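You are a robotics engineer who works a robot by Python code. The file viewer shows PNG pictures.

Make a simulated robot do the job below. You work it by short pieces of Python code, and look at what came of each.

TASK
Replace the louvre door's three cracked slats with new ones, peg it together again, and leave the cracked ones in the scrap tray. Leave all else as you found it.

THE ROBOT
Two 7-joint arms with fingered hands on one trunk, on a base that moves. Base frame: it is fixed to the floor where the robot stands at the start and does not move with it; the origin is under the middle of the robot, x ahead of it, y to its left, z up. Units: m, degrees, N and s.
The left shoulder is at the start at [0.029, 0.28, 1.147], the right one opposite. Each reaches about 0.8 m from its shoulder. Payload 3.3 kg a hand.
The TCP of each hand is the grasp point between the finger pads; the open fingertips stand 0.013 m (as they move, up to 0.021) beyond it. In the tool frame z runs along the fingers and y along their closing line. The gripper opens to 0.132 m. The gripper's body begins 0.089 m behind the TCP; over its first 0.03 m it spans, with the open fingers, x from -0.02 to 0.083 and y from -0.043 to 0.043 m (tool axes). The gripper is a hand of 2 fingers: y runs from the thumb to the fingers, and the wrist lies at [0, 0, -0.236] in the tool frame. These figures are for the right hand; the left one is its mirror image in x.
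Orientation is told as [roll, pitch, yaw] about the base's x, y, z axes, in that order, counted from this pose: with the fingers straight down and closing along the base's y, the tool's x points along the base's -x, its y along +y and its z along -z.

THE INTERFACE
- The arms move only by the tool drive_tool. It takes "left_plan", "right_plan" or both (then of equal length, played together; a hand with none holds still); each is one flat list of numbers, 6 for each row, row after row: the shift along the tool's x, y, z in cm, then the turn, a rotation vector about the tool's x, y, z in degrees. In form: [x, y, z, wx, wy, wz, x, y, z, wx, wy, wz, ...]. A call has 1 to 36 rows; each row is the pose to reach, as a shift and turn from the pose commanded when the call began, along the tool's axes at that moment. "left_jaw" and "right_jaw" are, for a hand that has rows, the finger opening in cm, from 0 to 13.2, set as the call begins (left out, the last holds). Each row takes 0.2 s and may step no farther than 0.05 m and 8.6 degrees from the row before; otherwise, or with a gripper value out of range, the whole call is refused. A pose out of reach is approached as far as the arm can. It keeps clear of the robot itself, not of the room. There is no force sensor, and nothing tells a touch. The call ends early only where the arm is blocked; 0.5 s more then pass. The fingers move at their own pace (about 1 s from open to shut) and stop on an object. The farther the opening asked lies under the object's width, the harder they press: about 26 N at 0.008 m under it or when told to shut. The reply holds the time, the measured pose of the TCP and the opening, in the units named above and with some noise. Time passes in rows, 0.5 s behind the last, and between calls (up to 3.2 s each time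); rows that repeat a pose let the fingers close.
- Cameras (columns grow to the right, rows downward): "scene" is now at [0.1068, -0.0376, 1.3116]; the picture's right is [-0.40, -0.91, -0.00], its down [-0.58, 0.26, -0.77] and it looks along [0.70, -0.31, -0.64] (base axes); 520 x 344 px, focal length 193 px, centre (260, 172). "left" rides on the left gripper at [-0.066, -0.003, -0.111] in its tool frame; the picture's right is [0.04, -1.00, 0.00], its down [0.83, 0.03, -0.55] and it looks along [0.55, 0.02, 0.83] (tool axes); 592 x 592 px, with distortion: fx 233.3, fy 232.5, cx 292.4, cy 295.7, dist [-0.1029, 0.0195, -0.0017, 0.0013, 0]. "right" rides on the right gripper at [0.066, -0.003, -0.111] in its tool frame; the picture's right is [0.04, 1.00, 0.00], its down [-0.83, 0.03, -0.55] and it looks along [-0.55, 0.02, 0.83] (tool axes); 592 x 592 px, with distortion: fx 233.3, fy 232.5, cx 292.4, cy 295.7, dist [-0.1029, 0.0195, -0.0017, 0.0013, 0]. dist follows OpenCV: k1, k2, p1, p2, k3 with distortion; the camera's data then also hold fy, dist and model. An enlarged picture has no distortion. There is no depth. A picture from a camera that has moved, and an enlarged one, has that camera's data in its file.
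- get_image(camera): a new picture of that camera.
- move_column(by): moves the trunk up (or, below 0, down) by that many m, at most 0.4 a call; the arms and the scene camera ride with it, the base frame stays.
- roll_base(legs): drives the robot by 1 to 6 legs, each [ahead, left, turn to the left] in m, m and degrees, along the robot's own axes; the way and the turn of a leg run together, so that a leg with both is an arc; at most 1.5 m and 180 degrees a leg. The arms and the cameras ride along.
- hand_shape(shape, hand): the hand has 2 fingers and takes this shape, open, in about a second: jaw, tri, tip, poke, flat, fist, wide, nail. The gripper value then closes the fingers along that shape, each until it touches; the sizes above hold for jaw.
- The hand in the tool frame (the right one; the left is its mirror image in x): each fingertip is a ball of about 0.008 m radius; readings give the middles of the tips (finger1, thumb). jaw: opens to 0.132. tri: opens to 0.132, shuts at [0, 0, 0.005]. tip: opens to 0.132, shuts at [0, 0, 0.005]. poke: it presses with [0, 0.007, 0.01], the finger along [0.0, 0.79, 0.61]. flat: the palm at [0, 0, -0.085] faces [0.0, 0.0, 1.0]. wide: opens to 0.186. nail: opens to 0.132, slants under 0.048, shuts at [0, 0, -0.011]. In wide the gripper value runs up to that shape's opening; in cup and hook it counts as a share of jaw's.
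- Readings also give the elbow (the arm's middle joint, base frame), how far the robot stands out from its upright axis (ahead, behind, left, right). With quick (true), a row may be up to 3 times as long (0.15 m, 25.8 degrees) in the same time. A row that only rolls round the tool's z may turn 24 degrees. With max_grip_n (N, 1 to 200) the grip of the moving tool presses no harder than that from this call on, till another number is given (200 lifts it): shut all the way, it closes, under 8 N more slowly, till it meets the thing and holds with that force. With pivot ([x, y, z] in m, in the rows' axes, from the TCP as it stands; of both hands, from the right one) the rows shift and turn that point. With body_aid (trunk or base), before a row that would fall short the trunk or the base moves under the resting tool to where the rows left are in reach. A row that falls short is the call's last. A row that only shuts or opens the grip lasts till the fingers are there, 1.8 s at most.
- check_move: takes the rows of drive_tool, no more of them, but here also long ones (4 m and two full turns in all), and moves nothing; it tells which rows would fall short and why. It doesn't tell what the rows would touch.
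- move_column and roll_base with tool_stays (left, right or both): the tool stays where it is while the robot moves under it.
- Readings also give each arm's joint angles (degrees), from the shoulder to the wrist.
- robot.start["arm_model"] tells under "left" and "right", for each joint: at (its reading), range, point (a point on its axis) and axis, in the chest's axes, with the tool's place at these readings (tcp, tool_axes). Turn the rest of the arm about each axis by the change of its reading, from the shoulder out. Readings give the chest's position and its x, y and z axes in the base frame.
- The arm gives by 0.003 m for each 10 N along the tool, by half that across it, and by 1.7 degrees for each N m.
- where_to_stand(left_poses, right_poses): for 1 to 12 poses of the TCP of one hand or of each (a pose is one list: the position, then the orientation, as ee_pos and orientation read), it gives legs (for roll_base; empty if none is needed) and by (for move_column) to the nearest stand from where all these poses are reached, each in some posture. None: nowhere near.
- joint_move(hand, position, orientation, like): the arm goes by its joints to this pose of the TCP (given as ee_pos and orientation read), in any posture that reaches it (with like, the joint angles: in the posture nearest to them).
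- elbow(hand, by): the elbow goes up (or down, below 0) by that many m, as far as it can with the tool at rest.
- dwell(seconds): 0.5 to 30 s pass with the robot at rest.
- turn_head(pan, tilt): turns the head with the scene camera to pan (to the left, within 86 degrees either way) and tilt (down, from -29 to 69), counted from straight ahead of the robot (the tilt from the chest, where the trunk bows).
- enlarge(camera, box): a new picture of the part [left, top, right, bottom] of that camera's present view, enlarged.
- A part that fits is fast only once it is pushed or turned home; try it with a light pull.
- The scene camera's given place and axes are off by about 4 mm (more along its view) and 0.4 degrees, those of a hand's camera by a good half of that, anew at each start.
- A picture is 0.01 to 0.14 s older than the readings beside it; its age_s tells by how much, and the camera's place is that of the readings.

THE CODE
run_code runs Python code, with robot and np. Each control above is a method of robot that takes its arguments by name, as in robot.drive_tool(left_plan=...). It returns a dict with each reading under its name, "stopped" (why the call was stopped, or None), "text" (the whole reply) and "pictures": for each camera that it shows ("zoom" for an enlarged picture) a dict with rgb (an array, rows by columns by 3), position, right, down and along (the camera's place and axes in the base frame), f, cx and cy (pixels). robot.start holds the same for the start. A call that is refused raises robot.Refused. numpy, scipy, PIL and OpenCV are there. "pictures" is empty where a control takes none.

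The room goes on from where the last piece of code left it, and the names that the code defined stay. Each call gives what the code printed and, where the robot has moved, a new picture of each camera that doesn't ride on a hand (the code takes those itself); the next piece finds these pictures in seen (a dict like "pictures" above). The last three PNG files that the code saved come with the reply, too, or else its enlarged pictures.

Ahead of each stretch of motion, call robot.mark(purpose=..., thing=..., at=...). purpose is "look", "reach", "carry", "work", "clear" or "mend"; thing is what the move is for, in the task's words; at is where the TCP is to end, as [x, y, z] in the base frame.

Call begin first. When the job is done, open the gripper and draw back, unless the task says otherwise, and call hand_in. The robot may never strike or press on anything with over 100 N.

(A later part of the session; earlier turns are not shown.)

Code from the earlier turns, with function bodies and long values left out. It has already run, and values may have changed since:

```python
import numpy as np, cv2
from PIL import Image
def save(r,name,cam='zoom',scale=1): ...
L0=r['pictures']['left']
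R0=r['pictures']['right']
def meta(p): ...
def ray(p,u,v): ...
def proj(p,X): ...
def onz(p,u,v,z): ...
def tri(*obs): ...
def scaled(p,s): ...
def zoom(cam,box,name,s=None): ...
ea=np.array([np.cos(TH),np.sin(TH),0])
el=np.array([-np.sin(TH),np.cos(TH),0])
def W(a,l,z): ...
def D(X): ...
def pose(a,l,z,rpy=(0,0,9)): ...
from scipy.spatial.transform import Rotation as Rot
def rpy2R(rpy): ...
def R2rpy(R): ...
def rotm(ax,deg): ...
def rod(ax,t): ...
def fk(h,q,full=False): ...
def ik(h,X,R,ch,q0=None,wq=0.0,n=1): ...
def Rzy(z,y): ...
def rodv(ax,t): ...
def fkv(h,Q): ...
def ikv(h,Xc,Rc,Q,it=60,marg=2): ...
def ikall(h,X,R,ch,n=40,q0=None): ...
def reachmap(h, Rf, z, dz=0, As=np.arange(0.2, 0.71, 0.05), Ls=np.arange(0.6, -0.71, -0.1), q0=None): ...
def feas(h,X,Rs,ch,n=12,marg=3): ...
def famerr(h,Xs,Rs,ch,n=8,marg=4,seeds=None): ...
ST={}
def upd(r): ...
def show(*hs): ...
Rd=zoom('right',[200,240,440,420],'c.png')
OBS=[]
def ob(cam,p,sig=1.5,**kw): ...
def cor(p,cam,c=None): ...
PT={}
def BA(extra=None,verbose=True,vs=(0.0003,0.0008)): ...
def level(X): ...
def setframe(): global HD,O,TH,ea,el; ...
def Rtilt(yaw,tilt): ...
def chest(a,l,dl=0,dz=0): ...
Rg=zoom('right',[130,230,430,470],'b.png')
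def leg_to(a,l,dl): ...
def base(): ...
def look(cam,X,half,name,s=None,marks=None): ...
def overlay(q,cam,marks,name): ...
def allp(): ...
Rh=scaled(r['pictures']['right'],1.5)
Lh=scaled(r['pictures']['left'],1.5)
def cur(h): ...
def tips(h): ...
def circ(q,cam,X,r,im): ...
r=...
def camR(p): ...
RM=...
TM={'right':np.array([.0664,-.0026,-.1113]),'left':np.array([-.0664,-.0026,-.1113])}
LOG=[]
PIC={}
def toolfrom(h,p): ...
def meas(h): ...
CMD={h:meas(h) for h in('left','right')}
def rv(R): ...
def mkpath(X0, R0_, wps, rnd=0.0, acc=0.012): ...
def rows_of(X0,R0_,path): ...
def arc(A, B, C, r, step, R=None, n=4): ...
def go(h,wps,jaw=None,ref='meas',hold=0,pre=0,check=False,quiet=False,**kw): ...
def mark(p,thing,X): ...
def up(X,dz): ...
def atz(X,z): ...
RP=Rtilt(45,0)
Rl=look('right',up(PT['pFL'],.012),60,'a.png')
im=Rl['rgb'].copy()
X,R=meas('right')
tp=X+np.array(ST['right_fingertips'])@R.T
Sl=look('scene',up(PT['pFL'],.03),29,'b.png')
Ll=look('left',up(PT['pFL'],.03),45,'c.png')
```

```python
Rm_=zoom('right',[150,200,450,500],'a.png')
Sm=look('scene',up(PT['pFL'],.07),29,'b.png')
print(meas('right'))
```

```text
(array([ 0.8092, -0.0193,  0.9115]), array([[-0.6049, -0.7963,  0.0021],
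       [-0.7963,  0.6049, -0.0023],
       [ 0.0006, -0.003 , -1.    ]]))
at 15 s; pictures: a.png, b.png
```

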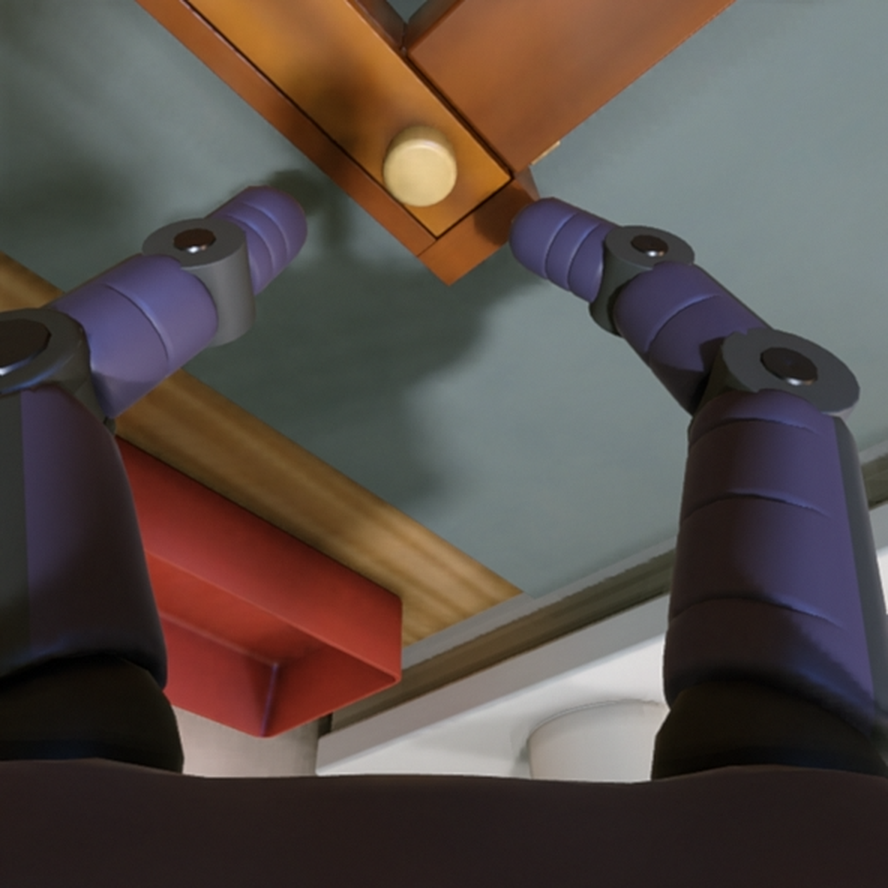

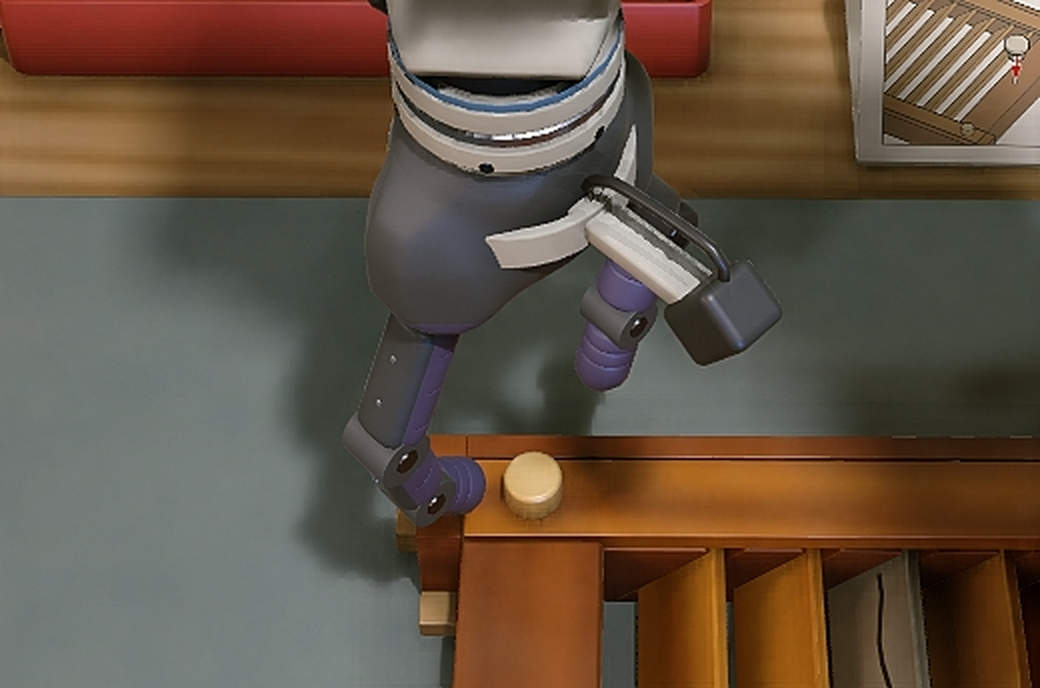

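```python
def intool(h,p,u,v,x=0.0):
    X,R=toolfrom(h,p); o,d=ray(cor(p,h),u,v); o=R.T@(o-X); d=R.T@d; return (o+d*(x-o[0])/d[0])*1e3
ob('right',Rl,pFL=(448,397),FLo=(528,708),sig=2)
ob('scene',Sl,pFL=(527,408),sig=1.5)
ob('left',Ll,FLo=(551,211),FLi=(399,208))
s=BA(level)
for n,u,v,x in [('f DIP',650,245,.0095),('f PIP',787,365,.011),('t DIP',194,240,.0095),('t PIP',10,345,.011),('f MCP',735,740,.0),('t MCP',80,720,0),('f tip',548,234,0),('t tip',268,222,0)]:
    print(n,intool('right',Rm_,u,v,x))
print('open:')
for n,u,v,x in [('f DIP',657,438,.0095),('f PIP',677,506,.011),('t DIP',212,424,.0095),('t PIP',192,488,.011)]:
    print(n,intool('right',Rh,u,v,x))
```

```text
rms 1.91 worst [('FLi', 'left', array([ 11.4, -13.8])), ('pNL', 'left', array([-2. ,  8.5])), ('FLi', 'left', array([ 6.5, -7.3])), ('NLo', 'left', array([ 0.7, -6. ]))]
scene [ -1.3   1.1 -13.3] [-0.38  0.18  0.33] sd [1.4 2.  1.8]
right [0.3 1.  1.7] [-0.12  0.07  0.05] sd [1.2 1.6 2.3]
left [-1.1 -5.4 -4.3] [-0.34  0.16  0.35] sd [1.6 2.1 2.5]
FLi [0.1099 0.2362 0.8736] [1.2 1.3 2.5]
FLo [0.1462 0.2368 0.8728] [1.2 1.3 2.5]
FRi [ 0.1102 -0.2356  0.8732] [2.  1.8 2.5]
FRo [ 0.1459 -0.2358  0.8732] [2.1 1.9 2.5]
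NLi [-0.1119  0.2363  0.8734] [1.  1.  2.5]
NLo [-0.1474  0.2362  0.8733] [1.  1.  2.5]
NRi [-0.1117 -0.2355  0.8732] [1.7 1.6 2.5]
NRo [-0.1471 -0.235   0.8732] [1.7 1.6 2.5]
h1 [ 0.1262 -0.3082  0.8589] [2.2 2.  2.6]
h2 [ 0.1262 -0.3524  0.8588] [2.3 2.1 2.6]
h3 [ 0.1262 -0.3962  0.8588] [2.4 2.2 2.6]
h4 [ 0.126  -0.4398  0.8589] [2.5 2.3 2.6]
knob [-0.0015 -0.1991  0.9004] [1.9 1.7 2.5]
pFL [0.1243 0.2007 0.8838] [1.2 1.3 2.5]
pFR [ 0.1239 -0.2003  0.8839] [1.9 1.8 2.5]
pNL [-0.125   0.2009  0.8839] [1.1 1.1 2.5]
pNR [-0.1252 -0.2002  0.884 ] [1.7 1.5 2.5]
f DIP [  9.5     41.212  -16.2688]
f PIP [ 11.      48.9972 -49.2962]
t DIP [  9.5    -38.9919 -20.0029]
t PIP [ 11.    -53.064 -49.99 ]
f MCP [  0.      28.8296 -87.9757]
t MCP [  0.     -30.0449 -87.1961]
f tip [ 0.     27.5942  3.0938]
t tip [  0.     -32.2686   3.9845]
open:
f DIP [  9.5     69.8284 -20.3923]
f PIP [ 11.      56.4955 -53.3675]
t DIP [  9.5    -69.8867 -21.159 ]
t PIP [ 11.     -57.3077 -52.2324]
at 15 s; pictures: none, as the robot has not moved
```

```python
OBS[:]=[o for o in OBS if not(o[1]=='left' and o[0] in('FLi','NLi','NLo'))]
ob('left',Ll,FLi=(425,177))
s=BA(level,vs=(0.001,0.0015))
views={}
for o in OBS: views.setdefault((o[1],)+tuple(np.round(o[2]['position'],4)),len(views))
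for k,i in views.items(): print(k[0],(s.x[18+6*i:21+6*i]*1e3).round(1),np.degrees(s.x[21+6*i:24+6*i]).round(2))
s=BA(level,vs=(0.0002,0.0003))
```

```text
rms 0.59 worst [('pFR', 'scene', array([0.5, 2.8])), ('pFR', 'right', array([-0.4,  2.1])), ('pNR', 'scene', array([0.5, 1.8])), ('FLi', 'scene', array([1.7, 0.5]))]
scene [ -0.8   2.6 -10.9] [-0.38  0.12  0.28] sd [1.8 2.1 2.1]
right [0.2 0.  4.6] [-0.14  0.07  0.  ] sd [1.7 1.7 2.4]
left [-1.6  1.3 -1.8] [ 0.11  0.   -0.03] sd [1.7 1.7 2.4]
FLi [0.1107 0.2368 0.8703] [1.7 1.6 2.6]
FLo [0.1465 0.2367 0.8702] [1.8 1.6 2.5]
FRi [ 0.1115 -0.2354  0.8702] [2.5 2.4 2.6]
FRo [ 0.1473 -0.2355  0.8702] [2.6 2.5 2.6]
NLi [-0.1112  0.2365  0.8703] [1.4 1.3 2.5]
NLo [-0.1466  0.2363  0.8702] [1.3 1.3 2.5]
NRi [-0.1105 -0.2355  0.8702] [2.1 2.2 2.6]
NRo [-0.1459 -0.235   0.8702] [2.1 2.2 2.6]
h1 [ 0.1277 -0.308   0.8558] [2.7 2.7 2.7]
h2 [ 0.1277 -0.3522  0.8558] [2.9 2.8 2.7]
h3 [ 0.1278 -0.396   0.8558] [3.  3.  2.7]
h4 [ 0.1277 -0.4396  0.8558] [3.1 3.1 2.7]
knob [-0.0004 -0.1989  0.8979] [2.2 2.2 2.6]
pFL [0.1246 0.2008 0.8815] [1.8 1.6 2.5]
pFR [ 0.1247 -0.1998  0.8816] [2.4 2.3 2.5]
pNL [-0.1247  0.2005  0.8816] [1.4 1.4 2.5]
pNR [-0.1245 -0.1998  0.8816] [2.  2.1 2.5]
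scene [0.1 0.3 0.1] [-0.03  0.03 -0.  ]
right [0.  0.  0.7] [-0.01 -0.   -0.  ]
scene [ 0.4  0.5 -0.6] [-0.01 -0.    0.01]
right [ 0.5 -0.  -0.3] [0.   0.02 0.03]
right [ 0.2 -0.5 -0.3] [ 0.01  0.02 -0.02]
scene [-0.3 -0.4  0.2] [ 0.01 -0.01 -0.  ]
right [-0.4  1.1  0.1] [-0.04 -0.01 -0.01]
left [-0.2  0.6 -0.4] [-0.01  0.01 -0.01]
right [-0.2 -0.5  0.2] [ 0.01 -0.01  0.01]
scene [-0.2 -0.2  0.1] [ 0.03 -0.02  0.01]
left [-0.1 -0.4  0.2] [ 0.03 -0.01  0.  ]
rms 0.72 worst [('pFR', 'scene', array([0.6, 3. ])), ('pNL', 'right', array([-0.8,  2.5])), ('pFL', 'left', array([0.3, 2.3])), ('pFL', 'right', array([-0.7,  2.1]))]
scene [ -2.1   3.  -11.4] [-0.38  0.24  0.32] sd [1.1 1.9 1.6]
right [ 0.9 -0.7  3.4] [-0.15  0.04  0.09] sd [0.9 1.5 2. ]
left [-1.8  1.1 -2.3] [ 0.06 -0.11 -0.06] sd [1.4 1.4 2.1]
FLi [0.1097 0.2365 0.8713] [0.9 1.1 2.3]
FLo [0.1453 0.2364 0.8712] [0.9 1.1 2.3]
FRi [ 0.1099 -0.2353  0.8712] [1.7 1.5 2.3]
FRo [ 0.1457 -0.2355  0.8712] [1.7 1.5 2.3]
NLi [-0.1121  0.2367  0.8712] [0.8 0.8 2.3]
NLo [-0.1474  0.2367  0.8712] [0.8 0.8 2.3]
NRi [-0.112  -0.2351  0.8712] [1.5 1.3 2.3]
NRo [-0.1473 -0.2346  0.8712] [1.5 1.2 2.3]
h1 [ 0.1258 -0.3079  0.8569] [1.8 1.6 2.4]
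h2 [ 0.1258 -0.3521  0.857 ] [1.9 1.7 2.4]
h3 [ 0.1258 -0.3959  0.8569] [2.  1.8 2.4]
h4 [ 0.1256 -0.4394  0.857 ] [2.1 1.9 2.4]
knob [-0.0019 -0.1986  0.8989] [1.6 1.3 2.3]
pFL [0.1234 0.2006 0.8824] [0.9 1.1 2.3]
pFR [ 0.1231 -0.1997  0.8825] [1.6 1.4 2.3]
pNL [-0.1257  0.2008  0.8825] [0.9 0.9 2.3]
pNR [-0.1258 -0.1994  0.8825] [1.4 1.2 2.3]
at 15 s; pictures: none, as the robot has not moved
```

```python
setframe(); RP=Rtilt(45,0)
ZT=0.8712
G=atz(PT['pFL'],ZT+.0138)
mark('reach','far left peg of the louvre door',G)
go('right',[(up(G,.008),RP,.012),(G,RP,.005)])
print(ST['right_fingertips'])
go('right',[],jaw=0,ref='cmd',hold=1,max_grip_n=30)
print(ST['right_fingertips'])
Rn=look('right',up(G,-.003),60,'a.png'); Sn=look('scene',up(G,.0),29,'b.png')
```

```text
[ 0.7112 -0.2365  0.    ] 7.874240553520839
right at [0.1246 0.2004 0.8851] err mm [-0.1  0.4  0.1] deg [-0.   -0.01 -0.13] grip 0.0394 q [  84    2 -128   58  -54   14   42] t 15.9
[[0.0011, 0.0275, 0.0055], [0.0003, -0.0284, 0.005]]
right at [0.1247 0.1992 0.885 ] err mm [ 0.1 -0.8  0. ] deg [-0.03  0.04 -0.1 ] grip 0.0119 q [  84    2 -128   58  -54   14   42] t 17.8
[[0.0, 0.0138, 0.0052], [-0.0002, -0.0128, 0.0033]]
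at 18 s; pictures: scene, a.png, b.png
```

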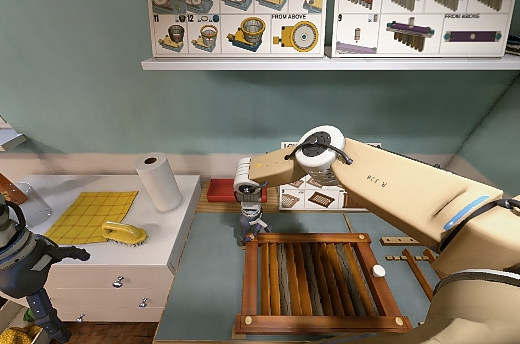

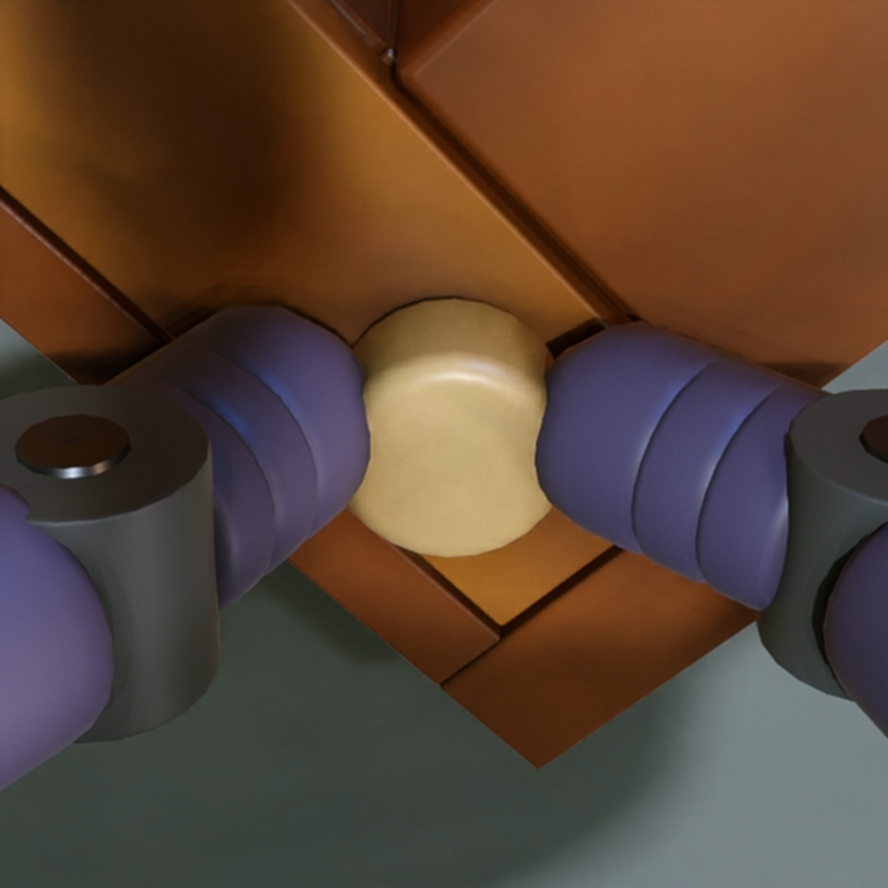

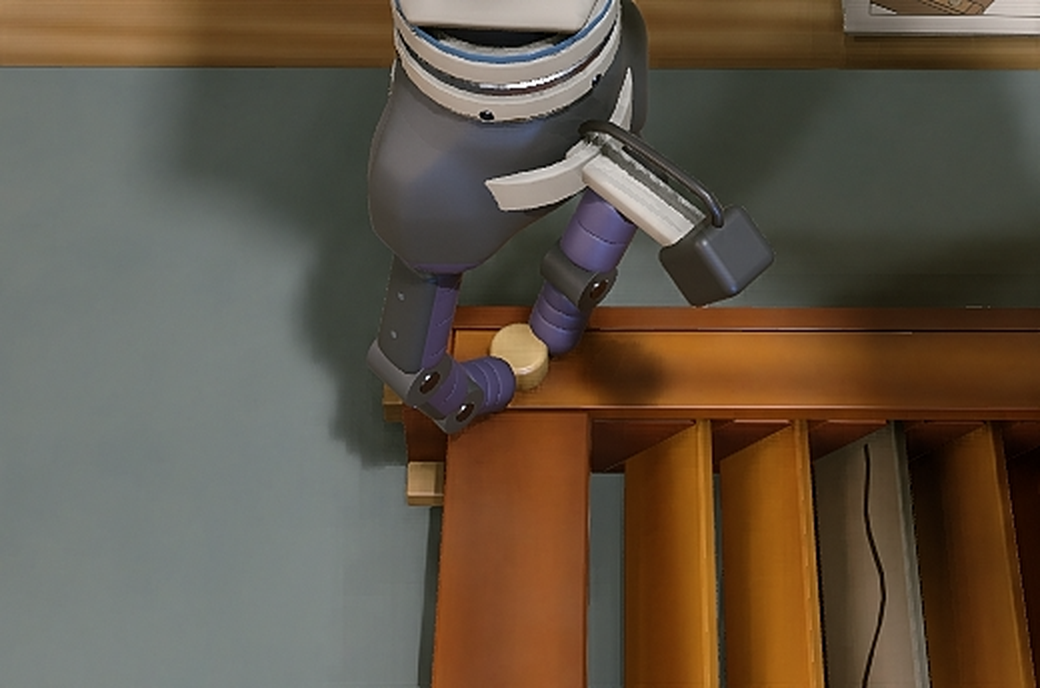

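```python
Ln=look('left',up(G,.0),40,'c.png')
mark('work','pull the far left peg',up(G,.04))
go('right',[(up(G,.010),RP,.003)],ref='cmd')
print(ST['right_fingertips'])
Ro=look('right',up(G,.007),60,'a.png'); Lo=look('left',up(G,.0),40,'b.png')
```

```text
right at [0.1234 0.1988 0.8921] err mm [-1.3 -1.2 -2.9] deg [-0.04 -0.09 -0.11] grip 0.0122 q [  86    3 -127   60  -54   13   42] t 18.9
[[0.0, 0.0138, 0.0052], [-0.0002, -0.0128, 0.0033]]
at 19 s; pictures: scene, c.png, a.png, b.png
```

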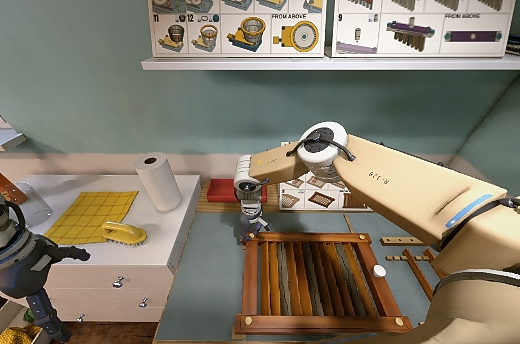

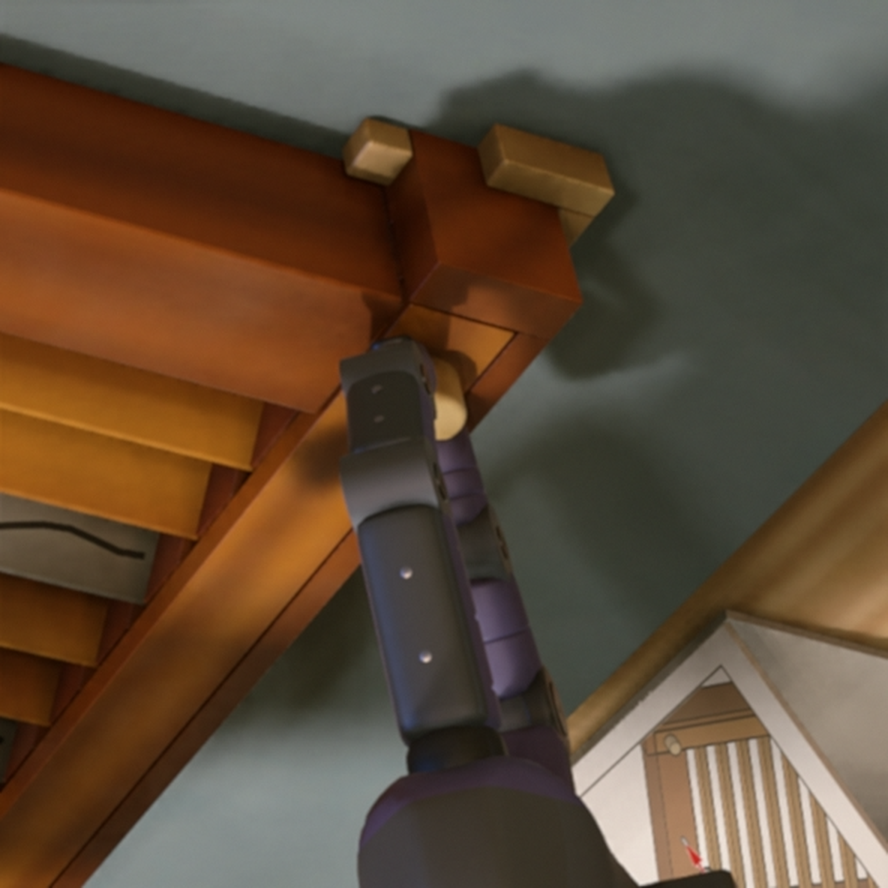

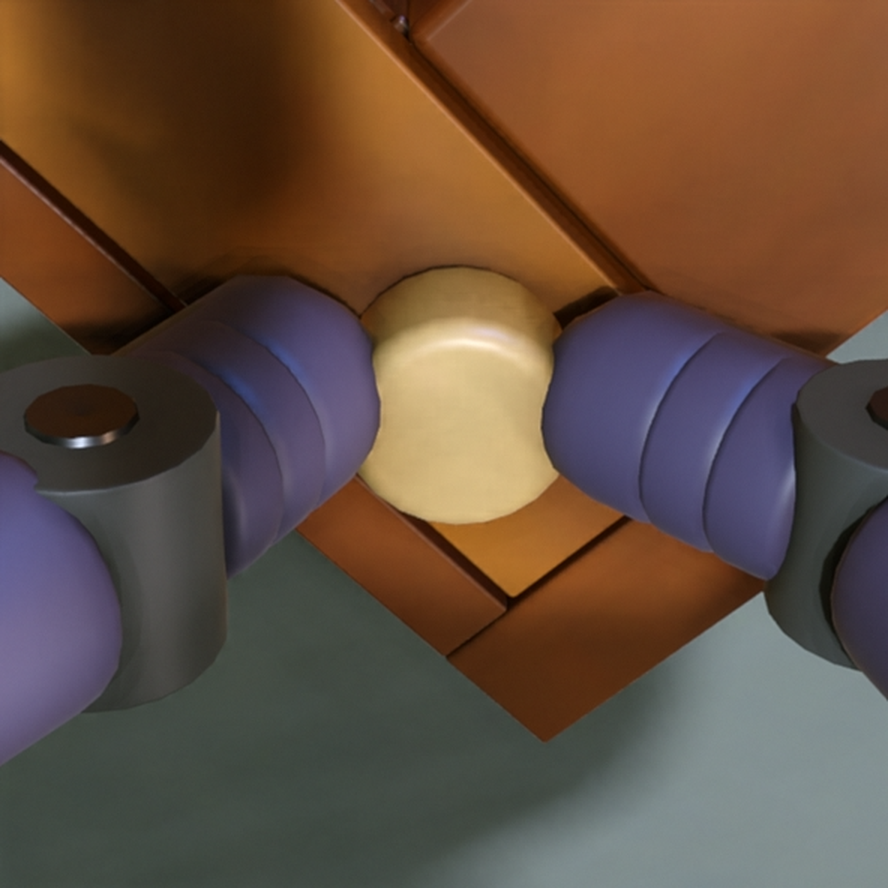

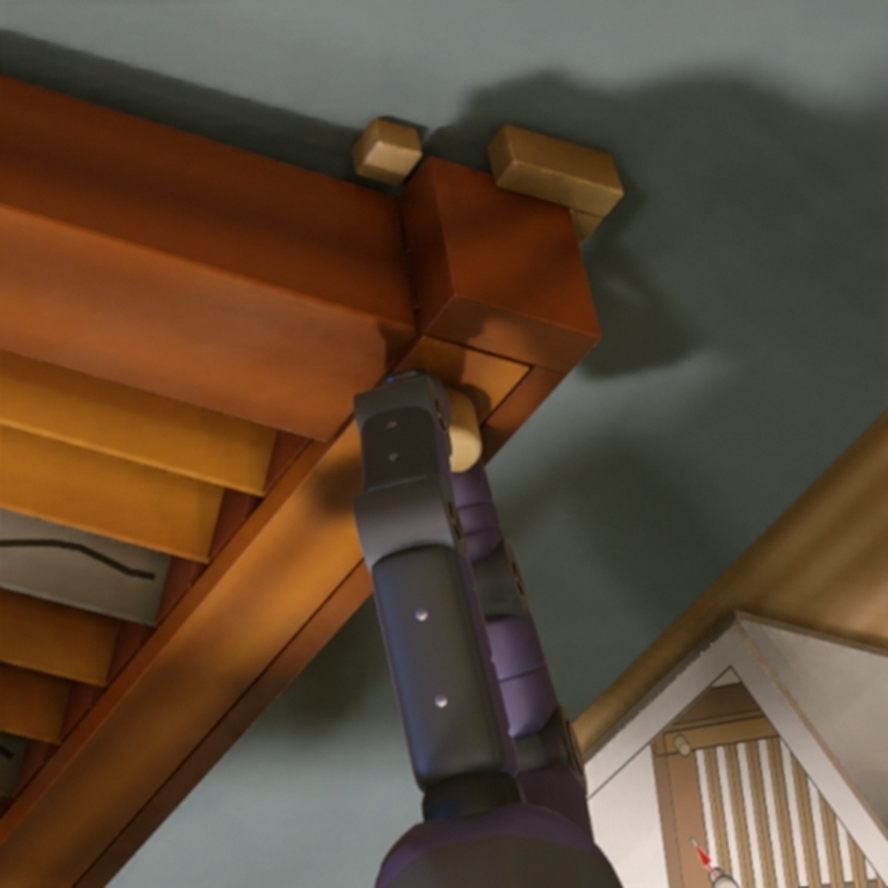

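```python
mark('mend','set the door back down in its jig',G)
go('right',[(G,RP,.004)],ref='cmd')
def nowch(): return np.array(ST['chest position']),np.array(ST['chest axes']).T
def tipat(X,R,d=.005): return np.array(X)-R[:,2]*d
for yaw,tilt in [(127,-40),(127,-30),(110,-40),(90,-40)]:
  for a in (.04,-.04):
    R=Rtilt(yaw,tilt); X=tipat(W(a,.2,ZT+.008),R)
    e,Q=ikall('left',X,R,nowch(),q0=ST['left_joint angles']); i=0 if e[0]<.001 else e.argmin()
    c,CR=nowch(); pts=fk('left',Q[i],True)[2]
    print(yaw,tilt,a,(e[0]*1e3).round(1),(e.min()*1e3).round(1),Q[i].round(0),'elbow',D(c+CR@pts[3]),'wrist',D(c+CR@pts[5]))
c,CR=nowch(); pts=fk('right',ST['right_joint angles'],True)[2]; print([D(c+CR@p) for p in pts[3:6]])
```

```text
right at [0.1232 0.1992 0.8846] err mm [-1.5 -0.8 -0.4] deg [-0.04 -0.02  0.02] grip 0.0122 q [  84    3 -128   58  -54   13   42] t 19.8
127 -40 0.04 0.0 0.0 [  68.   -5. -117.   66.  -19.   -6.  -10.] elbow [-0.1931  0.487   1.2237] wrist [-0.0533  0.3239  1.0641]
127 -40 -0.04 0.0 0.0 [  66.    5. -118.   89.  -16.  -22.  -11.] elbow [-0.2128  0.5314  1.2144] wrist [-0.1333  0.3239  1.0641]
127 -30 0.04 0.0 0.0 [  73.  -14. -119.   59.  -30.   -2.   -2.] elbow [-0.1766  0.4473  1.2485] wrist [-0.0326  0.2964  1.0882]
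127 -30 -0.04 0.0 0.0 [  73.   -4. -119.   85.  -30.  -20.    3.] elbow [-0.1857  0.4942  1.2455] wrist [-0.1126  0.2964  1.0882]
110 -40 0.04 0.0 0.0 [  68.  -10. -118.   50.  -22.   17.  -25.] elbow [-0.1869  0.4642  1.2275] wrist [-0.013   0.3458  1.0641]
110 -40 -0.04 0.0 0.0 [  69.    3. -117.   80.  -20.   -2.  -23.] elbow [-0.2054  0.5268  1.2249] wrist [-0.093   0.3458  1.0641]
90 -40 0.04 9.1 9.1 [  68.  -21. -144.   26.   -3.   47.  -18.] elbow [-0.1869  0.4134  1.2216] wrist [0.0271 0.3578 1.0663]
90 -40 -0.04 0.0 0.0 [  71.   -5. -120.   62.  -26.   22.  -39.] elbow [-0.1885  0.4909  1.2363] wrist [-0.04    0.3551  1.0641]
[array([0.0395, 0.042 , 1.3002]), array([0.1041, 0.1983, 1.1932]), array([0.1208, 0.1974, 1.1243])]
at 20 s; pictures: scene
```

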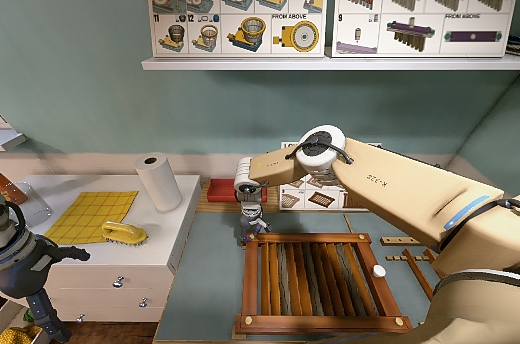

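```python
RL=Rtilt(127,-40); HL=tipat(W(.035,.2,ZT+.008),RL)
wp=[(HL+el*.05-ea*.025+[0,0,.07],RL,.045),(up(HL,.015),RL,.025)]
go('left',wp,check=True)
mark('reach','hold the louvre door down by its left rail',HL)
go('left',wp,jaw=0,max_grip_n=30)
print(ST['left_fingertips'])
Lp=look('left',W(.07,.2,ZT),110,'a.png'); Sp=look('scene',W(.07,.22,ZT+.03),40,'b.png')
```

```text
14 every row is in reach
left fingertips at the last pose, as now bent (base frame): [[0.665, -0.089, 0.895], [0.771, 0.016, 0.896]]
left at [0.0334 0.1994 0.8999] err mm [ 0.3 -3.2  1.9] deg [ 0.01  0.12 -0.14] grip 0.0612 q [  69   -2 -114   73  -22  -10  -10] t 23.8
[[0.0001, 0.0236, 0.0058], [0.0, -0.0638, 0.0045]]
at 27 s; pictures: scene, a.png, b.png
```

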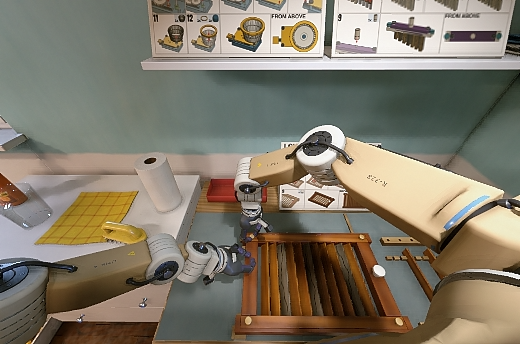

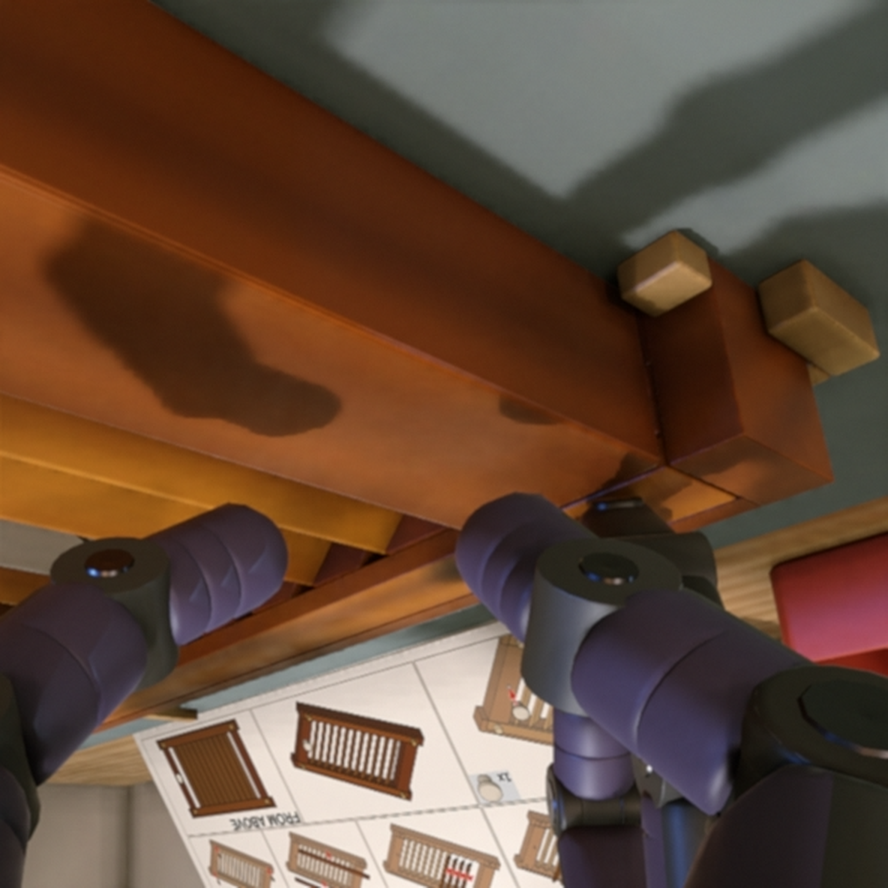

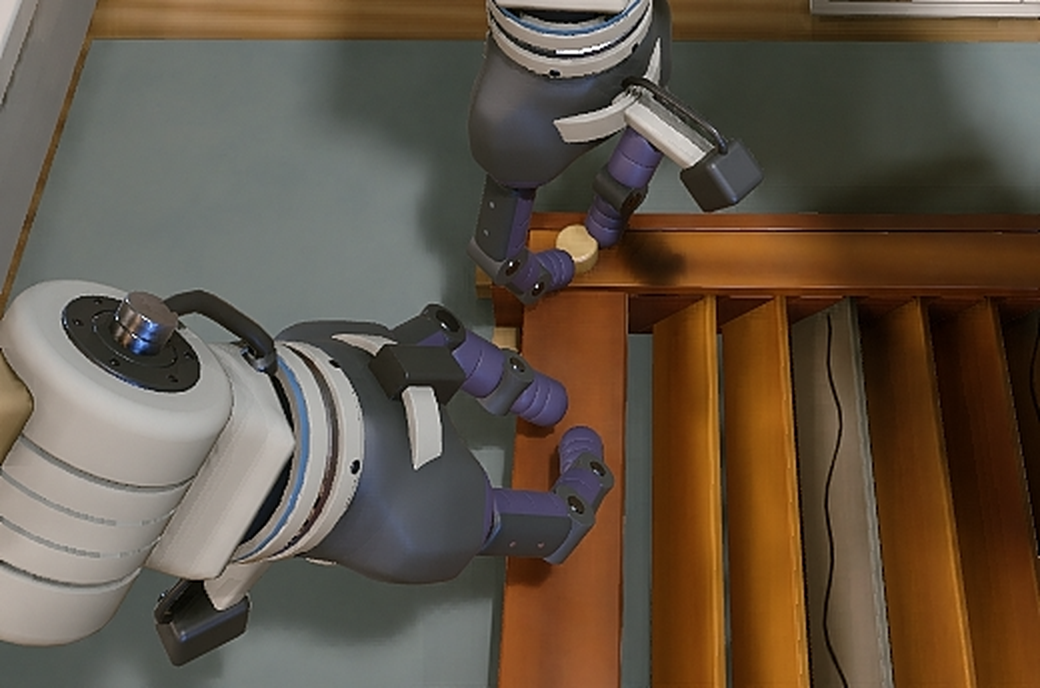

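```python
Lp=look('left',W(.07,.2,ZT),110,'a.png')
mark('work','hold the louvre door down by its left rail',HL)
go('left',[(up(HL,-.005),RL,.008)])
print(ST['left_fingertips'],ST['right_fingertips'],ST['right_grip_width'])
Lq=look('left',W(.07,.2,ZT),110,'b.png'); Sp=look('scene',W(.07,.22,ZT+.03),40,'c.png')
```

```text
left at [0.036  0.2035 0.8837] err mm [2.9 0.9 5.6] deg [-0.11 -0.32 -0.14] grip 0.0 q [  67   -3 -115   69  -19   -8  -12] t 28.4
[[0.0001, 0.0043, 0.0047], [0.0, -0.0059, 0.0034]] [[0.0, 0.0138, 0.0052], [-0.0002, -0.0128, 0.0033]] 0.0122
at 28 s; pictures: scene, a.png, b.png, c.png
```

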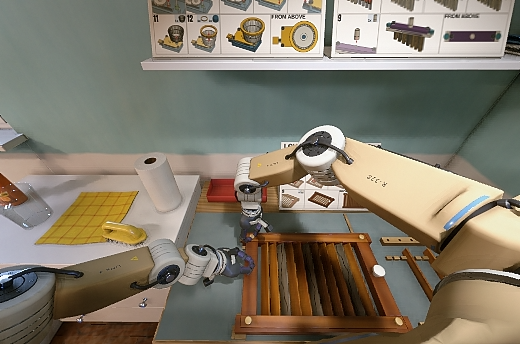

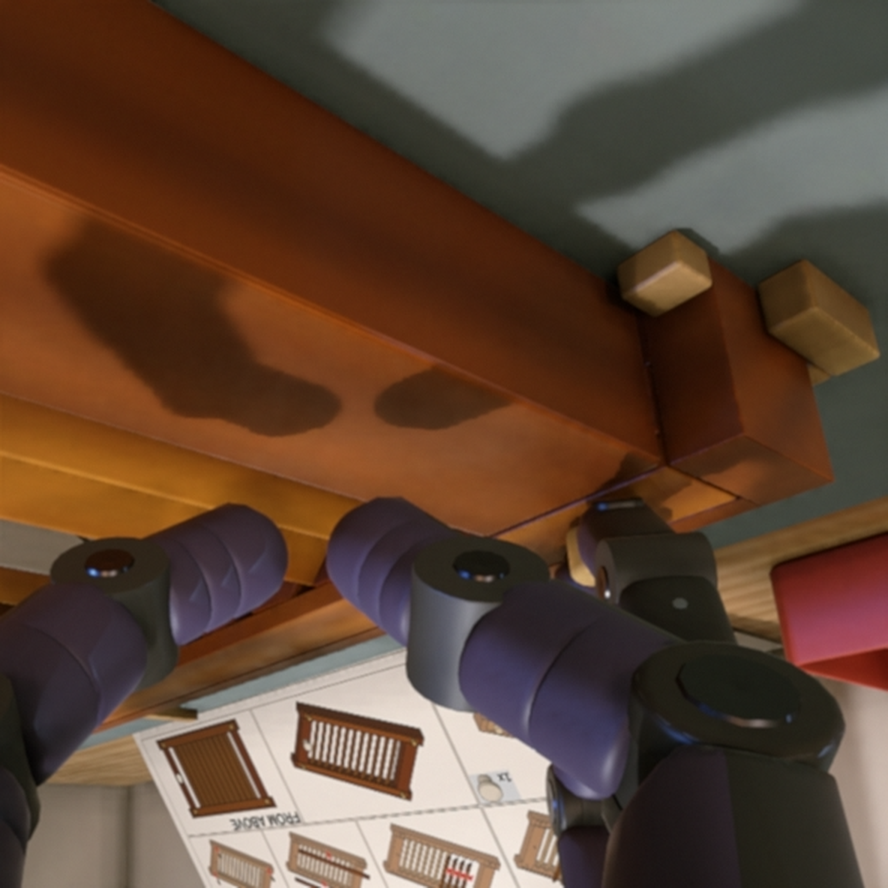

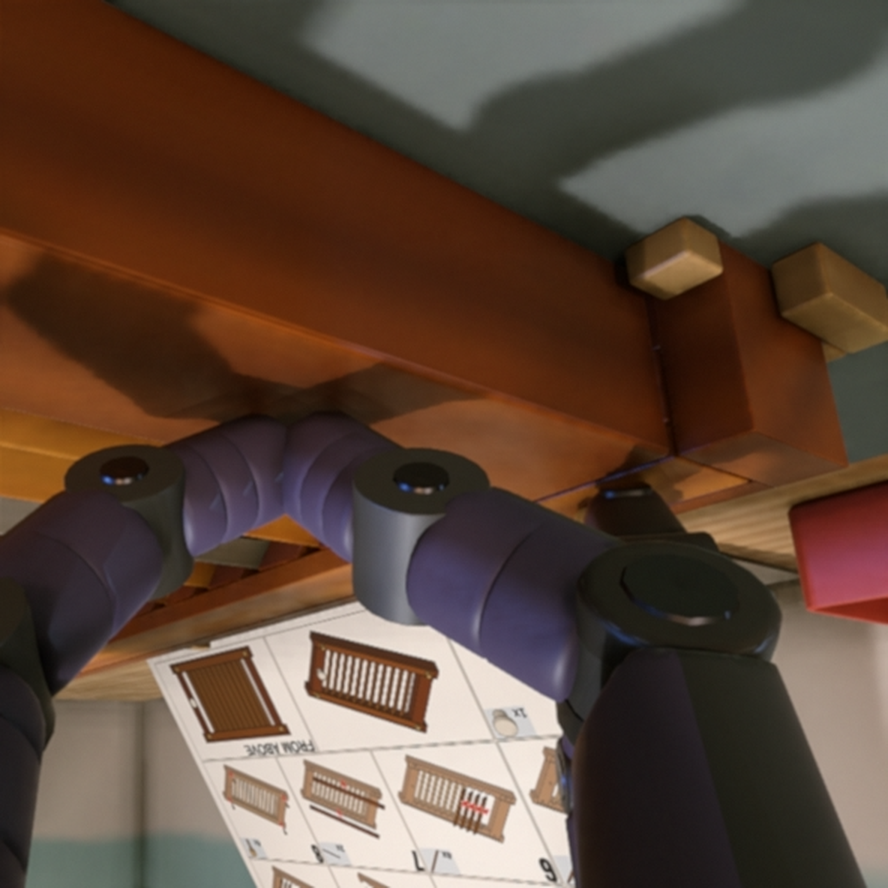

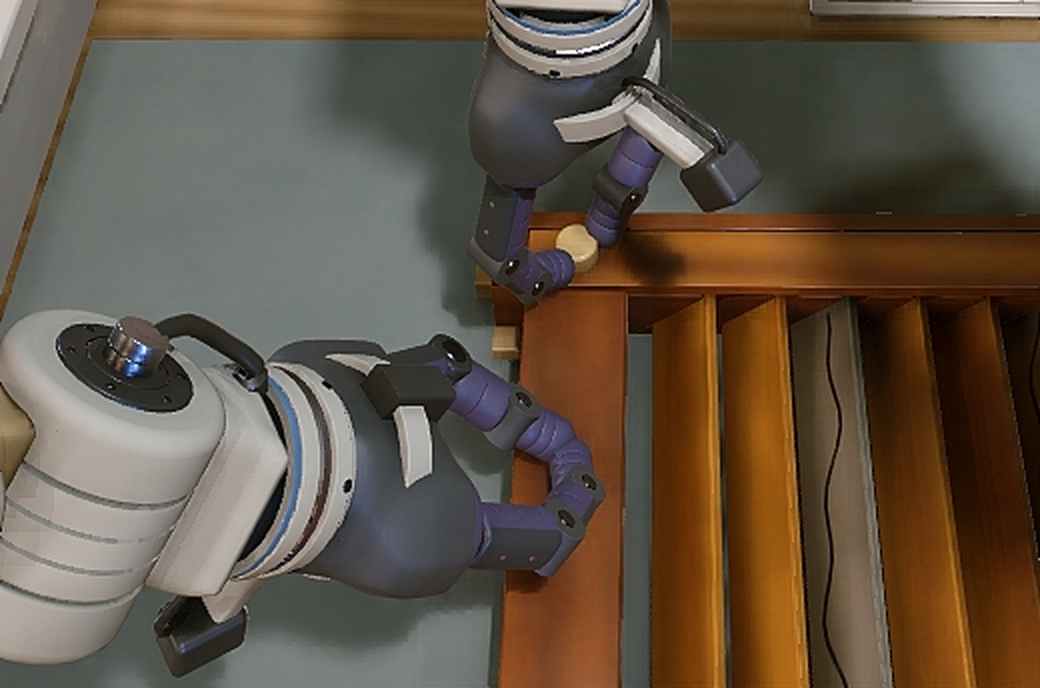

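```python
mark('work','pull the far left peg',up(G,.04))
go('right',[(up(G,.013),RP,.003)],ref='cmd')
print(ST['right_fingertips'], D(meas('left')[0]))
Ro=look('right',up(G,.007),60,'a.png'); Lo=look('left',W(.07,.2,ZT),110,'b.png')
```

```text
right at [0.1241 0.1971 0.9029] err mm [-0.6 -2.9  4.9] deg [ 0.07 -0.1  -0.1 ] grip 0.0105 q [  87    4 -126   62  -55   13   42] t 30.1
[[0.0, 0.0138, 0.0052], [0.0001, -0.0136, 0.0044]] [0.0356 0.2036 0.8836]
at 30 s; pictures: scene, a.png, b.png
```

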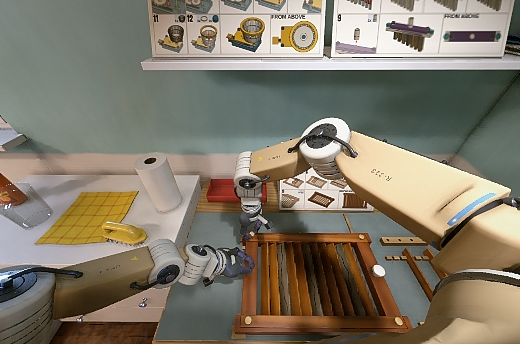

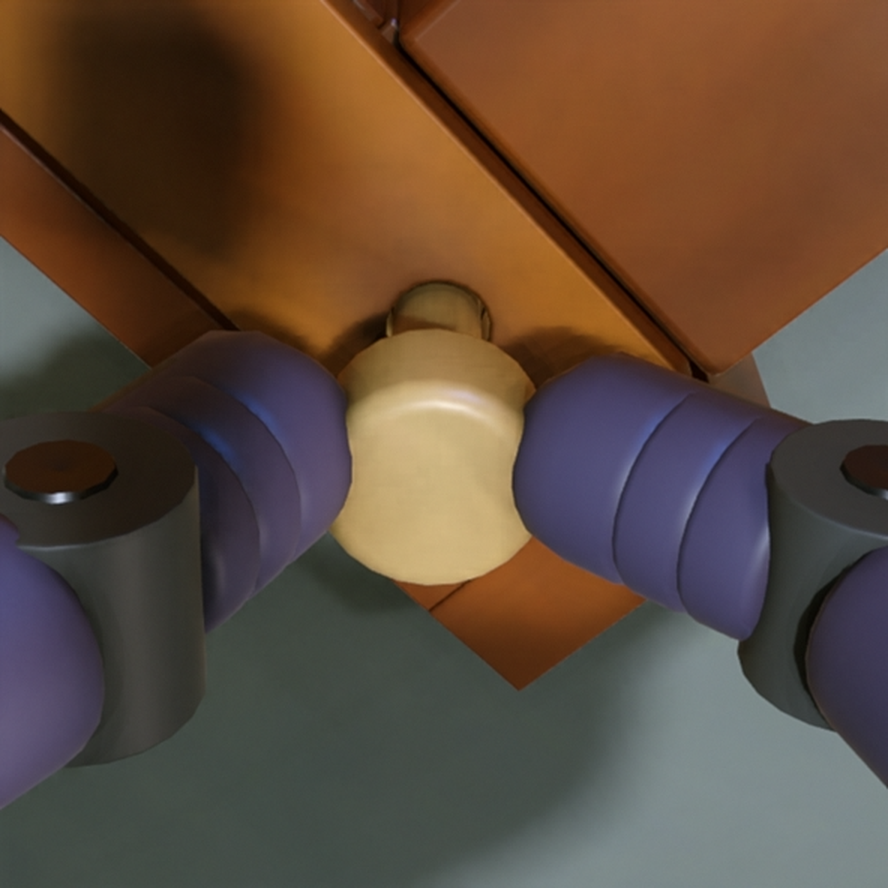

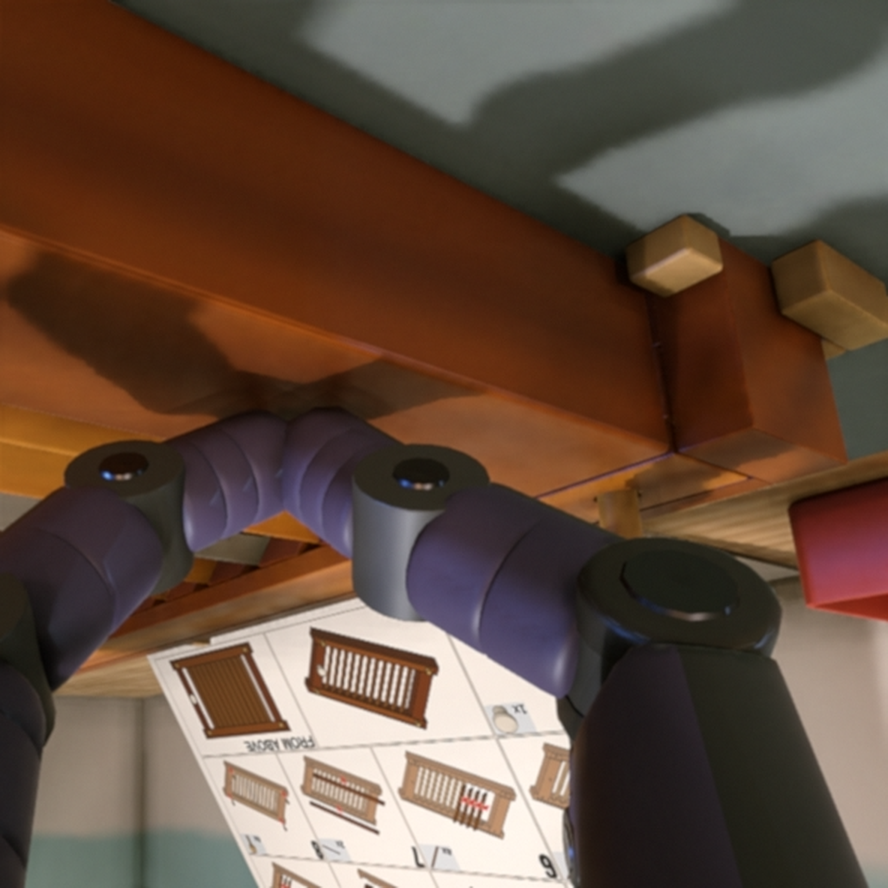

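```python
go('right',[(up(G,.048),RP,.012)],ref='cmd')
print(ST['right_fingertips'])
Rq=look('right',up(G,.03),60,'a.png'); Lr=look('left',W(.125,.2,ZT+.02),50,'b.png');Sq=look('scene',up(G,.03),29,'c.png')
```

```text
right at [0.1241 0.1974 0.9334] err mm [-0.5 -2.6  0.4] deg [ 0.14 -0.08 -0.13] grip 0.0106 q [  91    6 -124   66  -59   14   44] t 31.9
[[0.0002, 0.014, 0.0038], [0.0001, -0.0136, 0.0044]]
at 32 s; pictures: scene, a.png, b.png, c.png
```

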